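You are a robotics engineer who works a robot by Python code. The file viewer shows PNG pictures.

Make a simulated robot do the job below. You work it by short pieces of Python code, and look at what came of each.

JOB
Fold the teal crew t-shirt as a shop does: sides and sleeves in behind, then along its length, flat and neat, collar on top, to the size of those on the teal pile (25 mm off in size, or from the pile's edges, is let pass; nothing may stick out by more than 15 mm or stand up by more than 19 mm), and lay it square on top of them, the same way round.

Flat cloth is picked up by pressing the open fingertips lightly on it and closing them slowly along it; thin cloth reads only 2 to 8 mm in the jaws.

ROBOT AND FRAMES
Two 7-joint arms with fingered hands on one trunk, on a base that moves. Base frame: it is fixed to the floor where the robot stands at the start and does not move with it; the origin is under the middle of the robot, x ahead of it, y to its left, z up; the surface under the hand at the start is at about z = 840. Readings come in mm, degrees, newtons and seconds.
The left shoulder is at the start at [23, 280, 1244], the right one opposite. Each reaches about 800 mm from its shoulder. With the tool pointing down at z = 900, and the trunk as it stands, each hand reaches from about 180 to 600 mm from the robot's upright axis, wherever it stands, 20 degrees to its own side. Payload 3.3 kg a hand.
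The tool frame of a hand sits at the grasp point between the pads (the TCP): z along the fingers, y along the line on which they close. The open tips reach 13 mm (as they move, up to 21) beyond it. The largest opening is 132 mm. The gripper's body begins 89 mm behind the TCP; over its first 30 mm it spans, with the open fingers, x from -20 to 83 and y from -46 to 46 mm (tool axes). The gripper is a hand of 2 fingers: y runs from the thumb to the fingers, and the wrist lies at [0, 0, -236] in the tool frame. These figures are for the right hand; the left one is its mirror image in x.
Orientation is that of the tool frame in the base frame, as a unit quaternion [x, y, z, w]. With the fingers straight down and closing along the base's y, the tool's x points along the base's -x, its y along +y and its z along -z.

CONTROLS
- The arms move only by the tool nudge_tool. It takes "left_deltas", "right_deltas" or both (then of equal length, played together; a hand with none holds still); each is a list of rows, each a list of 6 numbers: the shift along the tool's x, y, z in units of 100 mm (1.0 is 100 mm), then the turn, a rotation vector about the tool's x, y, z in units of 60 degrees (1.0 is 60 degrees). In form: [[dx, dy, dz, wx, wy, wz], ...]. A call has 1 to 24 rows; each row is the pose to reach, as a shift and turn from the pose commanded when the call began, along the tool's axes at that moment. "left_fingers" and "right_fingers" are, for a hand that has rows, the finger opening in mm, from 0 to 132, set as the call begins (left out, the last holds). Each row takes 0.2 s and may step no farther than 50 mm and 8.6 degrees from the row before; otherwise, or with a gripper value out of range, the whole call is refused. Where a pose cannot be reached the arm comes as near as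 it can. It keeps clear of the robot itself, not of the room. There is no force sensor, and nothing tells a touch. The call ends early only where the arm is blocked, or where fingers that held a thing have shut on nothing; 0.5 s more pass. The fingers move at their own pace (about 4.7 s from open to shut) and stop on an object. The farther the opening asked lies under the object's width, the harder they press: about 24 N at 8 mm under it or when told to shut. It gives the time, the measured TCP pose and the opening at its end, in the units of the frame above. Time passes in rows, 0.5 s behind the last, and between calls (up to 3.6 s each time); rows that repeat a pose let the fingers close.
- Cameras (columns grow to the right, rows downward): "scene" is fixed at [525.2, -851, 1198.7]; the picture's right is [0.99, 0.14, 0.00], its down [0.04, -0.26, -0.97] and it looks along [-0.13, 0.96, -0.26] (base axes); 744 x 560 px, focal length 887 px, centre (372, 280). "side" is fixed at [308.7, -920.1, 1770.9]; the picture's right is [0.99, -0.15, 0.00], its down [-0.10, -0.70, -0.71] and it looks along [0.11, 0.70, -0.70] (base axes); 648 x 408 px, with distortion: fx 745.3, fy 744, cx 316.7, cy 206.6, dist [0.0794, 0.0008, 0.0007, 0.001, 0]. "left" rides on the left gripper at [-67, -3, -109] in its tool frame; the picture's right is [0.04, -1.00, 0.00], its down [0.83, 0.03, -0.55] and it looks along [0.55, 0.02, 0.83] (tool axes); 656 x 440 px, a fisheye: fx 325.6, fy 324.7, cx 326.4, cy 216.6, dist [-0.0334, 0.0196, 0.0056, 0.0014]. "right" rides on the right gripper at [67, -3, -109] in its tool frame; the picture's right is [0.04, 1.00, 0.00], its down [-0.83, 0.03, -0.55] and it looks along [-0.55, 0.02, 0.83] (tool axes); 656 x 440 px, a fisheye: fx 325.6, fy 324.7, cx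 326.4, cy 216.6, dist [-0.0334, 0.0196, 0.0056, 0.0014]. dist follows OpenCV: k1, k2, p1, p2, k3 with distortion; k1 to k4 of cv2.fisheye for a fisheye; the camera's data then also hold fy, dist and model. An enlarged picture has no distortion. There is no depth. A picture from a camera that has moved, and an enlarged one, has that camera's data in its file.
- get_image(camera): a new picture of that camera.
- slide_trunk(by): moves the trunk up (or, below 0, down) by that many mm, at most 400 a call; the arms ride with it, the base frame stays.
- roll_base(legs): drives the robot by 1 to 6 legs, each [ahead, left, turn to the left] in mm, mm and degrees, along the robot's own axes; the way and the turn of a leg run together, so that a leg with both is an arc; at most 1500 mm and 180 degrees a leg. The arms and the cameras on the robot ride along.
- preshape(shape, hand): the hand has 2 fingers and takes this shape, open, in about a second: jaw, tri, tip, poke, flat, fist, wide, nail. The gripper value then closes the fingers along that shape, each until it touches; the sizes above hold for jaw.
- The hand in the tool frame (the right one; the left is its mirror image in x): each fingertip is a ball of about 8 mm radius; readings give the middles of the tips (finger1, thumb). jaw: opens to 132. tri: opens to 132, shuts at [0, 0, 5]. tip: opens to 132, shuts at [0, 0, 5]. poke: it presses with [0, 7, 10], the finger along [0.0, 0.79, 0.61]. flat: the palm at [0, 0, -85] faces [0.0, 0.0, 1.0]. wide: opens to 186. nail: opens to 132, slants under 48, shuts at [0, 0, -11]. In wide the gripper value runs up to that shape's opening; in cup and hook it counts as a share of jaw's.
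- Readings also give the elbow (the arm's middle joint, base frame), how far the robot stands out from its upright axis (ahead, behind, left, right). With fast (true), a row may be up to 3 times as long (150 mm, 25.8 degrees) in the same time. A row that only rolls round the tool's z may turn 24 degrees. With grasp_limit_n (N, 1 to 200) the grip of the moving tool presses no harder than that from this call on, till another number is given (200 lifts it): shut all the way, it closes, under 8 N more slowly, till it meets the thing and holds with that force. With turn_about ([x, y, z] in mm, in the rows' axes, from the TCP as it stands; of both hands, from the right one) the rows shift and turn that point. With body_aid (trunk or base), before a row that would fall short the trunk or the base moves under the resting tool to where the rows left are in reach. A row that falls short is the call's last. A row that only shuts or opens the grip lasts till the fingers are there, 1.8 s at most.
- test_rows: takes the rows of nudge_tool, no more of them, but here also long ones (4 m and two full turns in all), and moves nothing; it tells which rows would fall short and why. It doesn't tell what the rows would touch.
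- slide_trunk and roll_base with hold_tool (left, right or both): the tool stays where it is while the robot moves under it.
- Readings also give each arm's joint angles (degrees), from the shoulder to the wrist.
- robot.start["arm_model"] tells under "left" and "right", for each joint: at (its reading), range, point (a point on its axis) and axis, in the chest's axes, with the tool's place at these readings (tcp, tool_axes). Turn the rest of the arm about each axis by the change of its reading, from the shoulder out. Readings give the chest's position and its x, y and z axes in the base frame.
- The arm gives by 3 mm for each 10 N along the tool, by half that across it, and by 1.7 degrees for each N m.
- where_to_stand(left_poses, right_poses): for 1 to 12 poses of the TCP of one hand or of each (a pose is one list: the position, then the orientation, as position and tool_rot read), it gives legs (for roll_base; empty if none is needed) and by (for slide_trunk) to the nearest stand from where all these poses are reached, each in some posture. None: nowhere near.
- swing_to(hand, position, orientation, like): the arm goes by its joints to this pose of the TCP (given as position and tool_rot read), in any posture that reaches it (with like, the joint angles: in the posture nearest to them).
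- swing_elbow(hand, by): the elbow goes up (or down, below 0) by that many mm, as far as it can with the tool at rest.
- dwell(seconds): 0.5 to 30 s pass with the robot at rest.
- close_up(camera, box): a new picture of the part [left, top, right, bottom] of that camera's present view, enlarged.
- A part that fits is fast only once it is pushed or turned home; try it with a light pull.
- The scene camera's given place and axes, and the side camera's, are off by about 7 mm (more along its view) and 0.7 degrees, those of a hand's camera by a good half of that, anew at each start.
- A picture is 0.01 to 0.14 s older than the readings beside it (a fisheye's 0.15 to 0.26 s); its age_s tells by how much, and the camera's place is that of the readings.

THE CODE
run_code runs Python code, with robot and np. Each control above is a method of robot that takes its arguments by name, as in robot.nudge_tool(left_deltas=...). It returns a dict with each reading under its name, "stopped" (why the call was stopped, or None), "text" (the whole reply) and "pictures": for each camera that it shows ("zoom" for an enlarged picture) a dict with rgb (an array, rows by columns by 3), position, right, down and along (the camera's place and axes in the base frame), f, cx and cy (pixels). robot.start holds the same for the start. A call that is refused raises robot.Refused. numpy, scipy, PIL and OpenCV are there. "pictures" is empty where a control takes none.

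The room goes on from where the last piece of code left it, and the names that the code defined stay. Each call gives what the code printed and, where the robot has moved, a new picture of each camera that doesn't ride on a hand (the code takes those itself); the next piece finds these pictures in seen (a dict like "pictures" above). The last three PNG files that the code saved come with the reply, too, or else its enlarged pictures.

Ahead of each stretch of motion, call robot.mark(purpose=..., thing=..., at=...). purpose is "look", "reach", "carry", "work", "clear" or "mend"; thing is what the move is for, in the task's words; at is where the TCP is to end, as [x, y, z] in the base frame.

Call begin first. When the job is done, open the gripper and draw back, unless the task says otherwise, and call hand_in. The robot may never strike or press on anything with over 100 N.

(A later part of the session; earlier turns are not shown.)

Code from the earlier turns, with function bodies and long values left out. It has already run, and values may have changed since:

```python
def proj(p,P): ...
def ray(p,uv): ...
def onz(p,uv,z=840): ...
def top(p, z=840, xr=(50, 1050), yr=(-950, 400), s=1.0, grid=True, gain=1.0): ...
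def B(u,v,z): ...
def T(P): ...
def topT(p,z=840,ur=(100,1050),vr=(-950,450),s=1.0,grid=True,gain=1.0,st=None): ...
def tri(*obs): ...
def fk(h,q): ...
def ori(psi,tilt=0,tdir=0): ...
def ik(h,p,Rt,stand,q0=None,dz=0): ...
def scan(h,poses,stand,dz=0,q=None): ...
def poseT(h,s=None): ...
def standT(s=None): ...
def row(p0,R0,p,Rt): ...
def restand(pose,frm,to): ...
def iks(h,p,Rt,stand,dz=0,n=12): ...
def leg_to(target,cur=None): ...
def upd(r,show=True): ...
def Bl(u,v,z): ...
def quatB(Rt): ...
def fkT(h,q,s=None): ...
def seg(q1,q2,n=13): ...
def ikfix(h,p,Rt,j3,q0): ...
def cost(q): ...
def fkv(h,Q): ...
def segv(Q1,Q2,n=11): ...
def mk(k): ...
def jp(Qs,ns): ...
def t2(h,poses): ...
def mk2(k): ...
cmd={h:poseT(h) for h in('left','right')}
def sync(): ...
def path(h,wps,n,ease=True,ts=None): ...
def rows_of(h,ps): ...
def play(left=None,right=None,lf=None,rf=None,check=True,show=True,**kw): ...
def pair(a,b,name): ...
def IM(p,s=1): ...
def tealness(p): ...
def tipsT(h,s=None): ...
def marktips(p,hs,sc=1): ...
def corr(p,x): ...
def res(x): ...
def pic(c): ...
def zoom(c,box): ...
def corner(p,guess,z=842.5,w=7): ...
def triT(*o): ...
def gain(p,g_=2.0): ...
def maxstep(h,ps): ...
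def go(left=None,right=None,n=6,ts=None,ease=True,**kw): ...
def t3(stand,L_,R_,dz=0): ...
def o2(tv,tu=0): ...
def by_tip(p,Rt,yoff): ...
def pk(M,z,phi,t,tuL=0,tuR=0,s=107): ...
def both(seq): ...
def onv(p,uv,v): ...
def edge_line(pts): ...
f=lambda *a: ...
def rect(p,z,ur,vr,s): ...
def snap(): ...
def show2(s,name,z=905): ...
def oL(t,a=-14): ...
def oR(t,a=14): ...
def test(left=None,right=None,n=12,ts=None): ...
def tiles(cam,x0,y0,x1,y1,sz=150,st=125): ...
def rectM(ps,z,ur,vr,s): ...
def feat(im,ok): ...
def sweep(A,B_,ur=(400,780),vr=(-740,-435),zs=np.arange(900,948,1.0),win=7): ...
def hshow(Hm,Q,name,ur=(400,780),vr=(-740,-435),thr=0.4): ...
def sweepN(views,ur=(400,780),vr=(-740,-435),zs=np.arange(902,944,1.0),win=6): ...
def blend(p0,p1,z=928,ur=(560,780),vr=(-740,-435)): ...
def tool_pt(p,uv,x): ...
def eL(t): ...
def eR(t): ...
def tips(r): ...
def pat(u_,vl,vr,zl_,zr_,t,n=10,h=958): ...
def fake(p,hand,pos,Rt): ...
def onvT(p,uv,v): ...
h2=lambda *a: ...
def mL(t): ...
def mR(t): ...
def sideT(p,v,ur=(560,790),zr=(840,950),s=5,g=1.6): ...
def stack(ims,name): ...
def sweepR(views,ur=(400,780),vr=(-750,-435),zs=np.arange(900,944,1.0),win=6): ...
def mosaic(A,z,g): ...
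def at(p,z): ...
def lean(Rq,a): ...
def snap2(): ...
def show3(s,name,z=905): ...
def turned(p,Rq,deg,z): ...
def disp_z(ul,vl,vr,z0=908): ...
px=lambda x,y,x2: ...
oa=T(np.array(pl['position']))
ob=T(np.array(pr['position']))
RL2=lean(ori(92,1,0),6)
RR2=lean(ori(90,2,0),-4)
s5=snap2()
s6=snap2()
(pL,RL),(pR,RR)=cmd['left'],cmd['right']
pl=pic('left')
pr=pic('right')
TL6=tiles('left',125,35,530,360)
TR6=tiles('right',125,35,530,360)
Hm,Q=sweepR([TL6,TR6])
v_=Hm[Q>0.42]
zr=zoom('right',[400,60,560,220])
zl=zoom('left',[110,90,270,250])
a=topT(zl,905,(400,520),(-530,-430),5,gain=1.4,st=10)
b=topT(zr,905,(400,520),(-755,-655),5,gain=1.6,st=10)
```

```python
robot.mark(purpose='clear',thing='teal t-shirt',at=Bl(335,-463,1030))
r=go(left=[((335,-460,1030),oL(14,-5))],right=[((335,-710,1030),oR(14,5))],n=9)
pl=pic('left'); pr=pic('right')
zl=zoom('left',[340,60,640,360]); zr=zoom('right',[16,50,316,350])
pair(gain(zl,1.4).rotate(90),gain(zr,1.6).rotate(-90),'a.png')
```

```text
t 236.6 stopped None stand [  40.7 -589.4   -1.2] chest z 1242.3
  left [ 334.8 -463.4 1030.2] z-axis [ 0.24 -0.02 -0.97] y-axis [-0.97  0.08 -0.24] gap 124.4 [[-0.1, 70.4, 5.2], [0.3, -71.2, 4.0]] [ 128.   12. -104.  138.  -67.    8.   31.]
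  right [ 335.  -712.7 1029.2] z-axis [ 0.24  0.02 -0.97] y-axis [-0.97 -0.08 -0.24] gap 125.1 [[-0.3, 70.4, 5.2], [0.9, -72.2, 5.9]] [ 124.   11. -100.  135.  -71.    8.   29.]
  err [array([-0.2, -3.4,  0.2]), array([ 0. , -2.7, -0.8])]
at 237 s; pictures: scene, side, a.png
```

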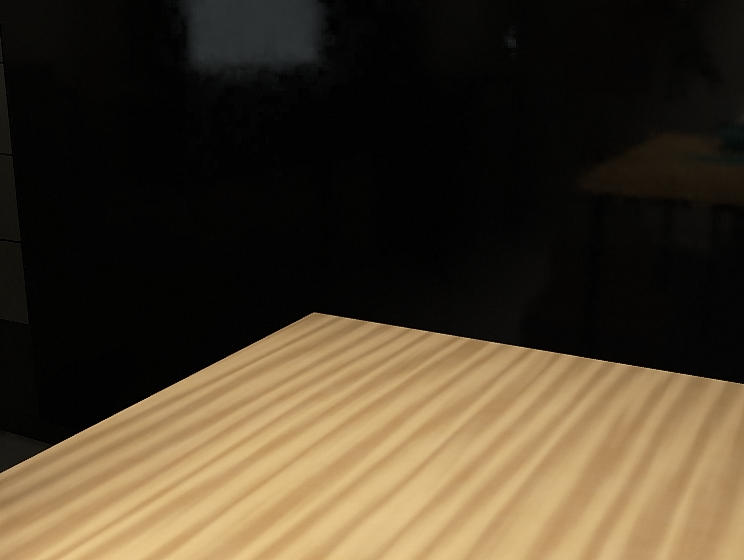

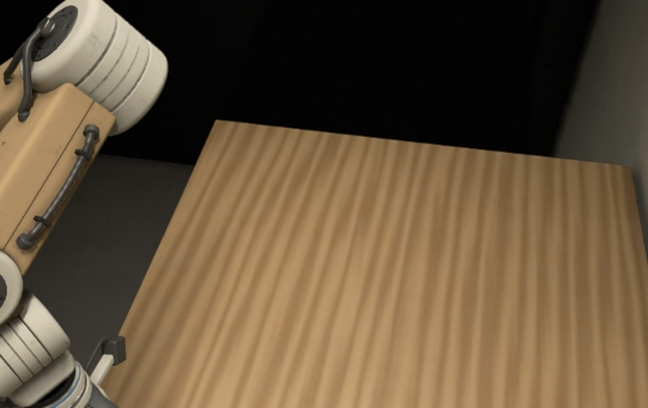

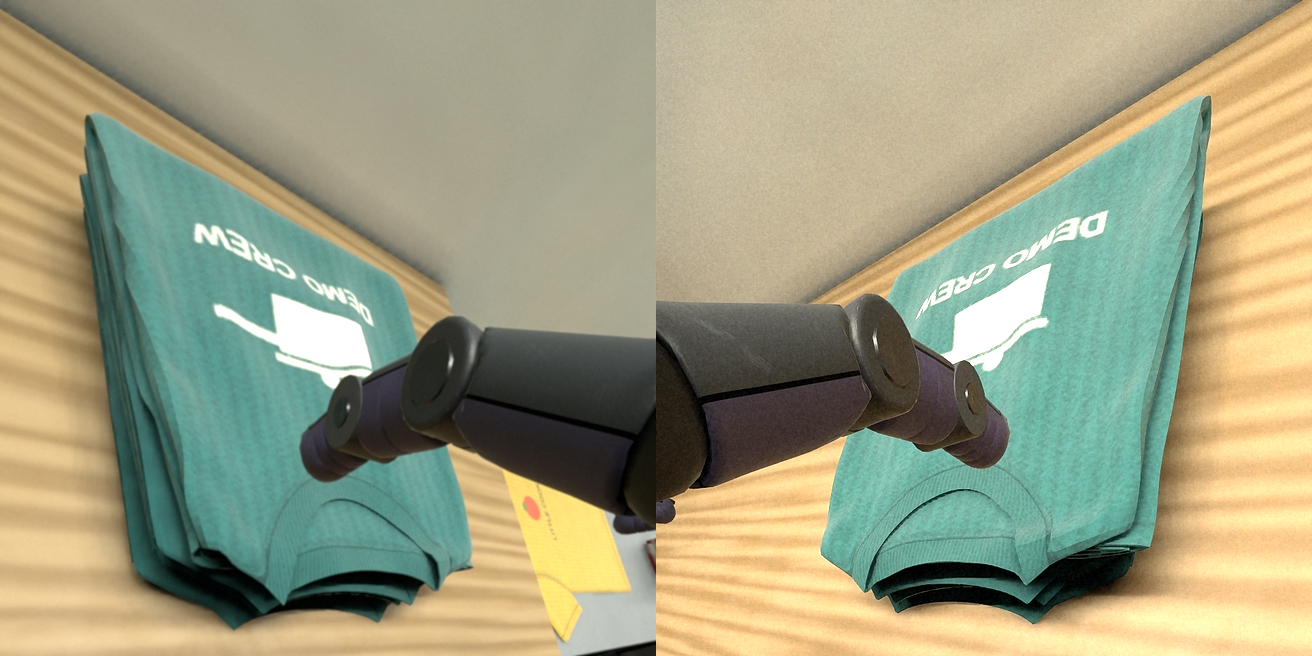

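Request:
hand_in()

```text
Handed in.
```

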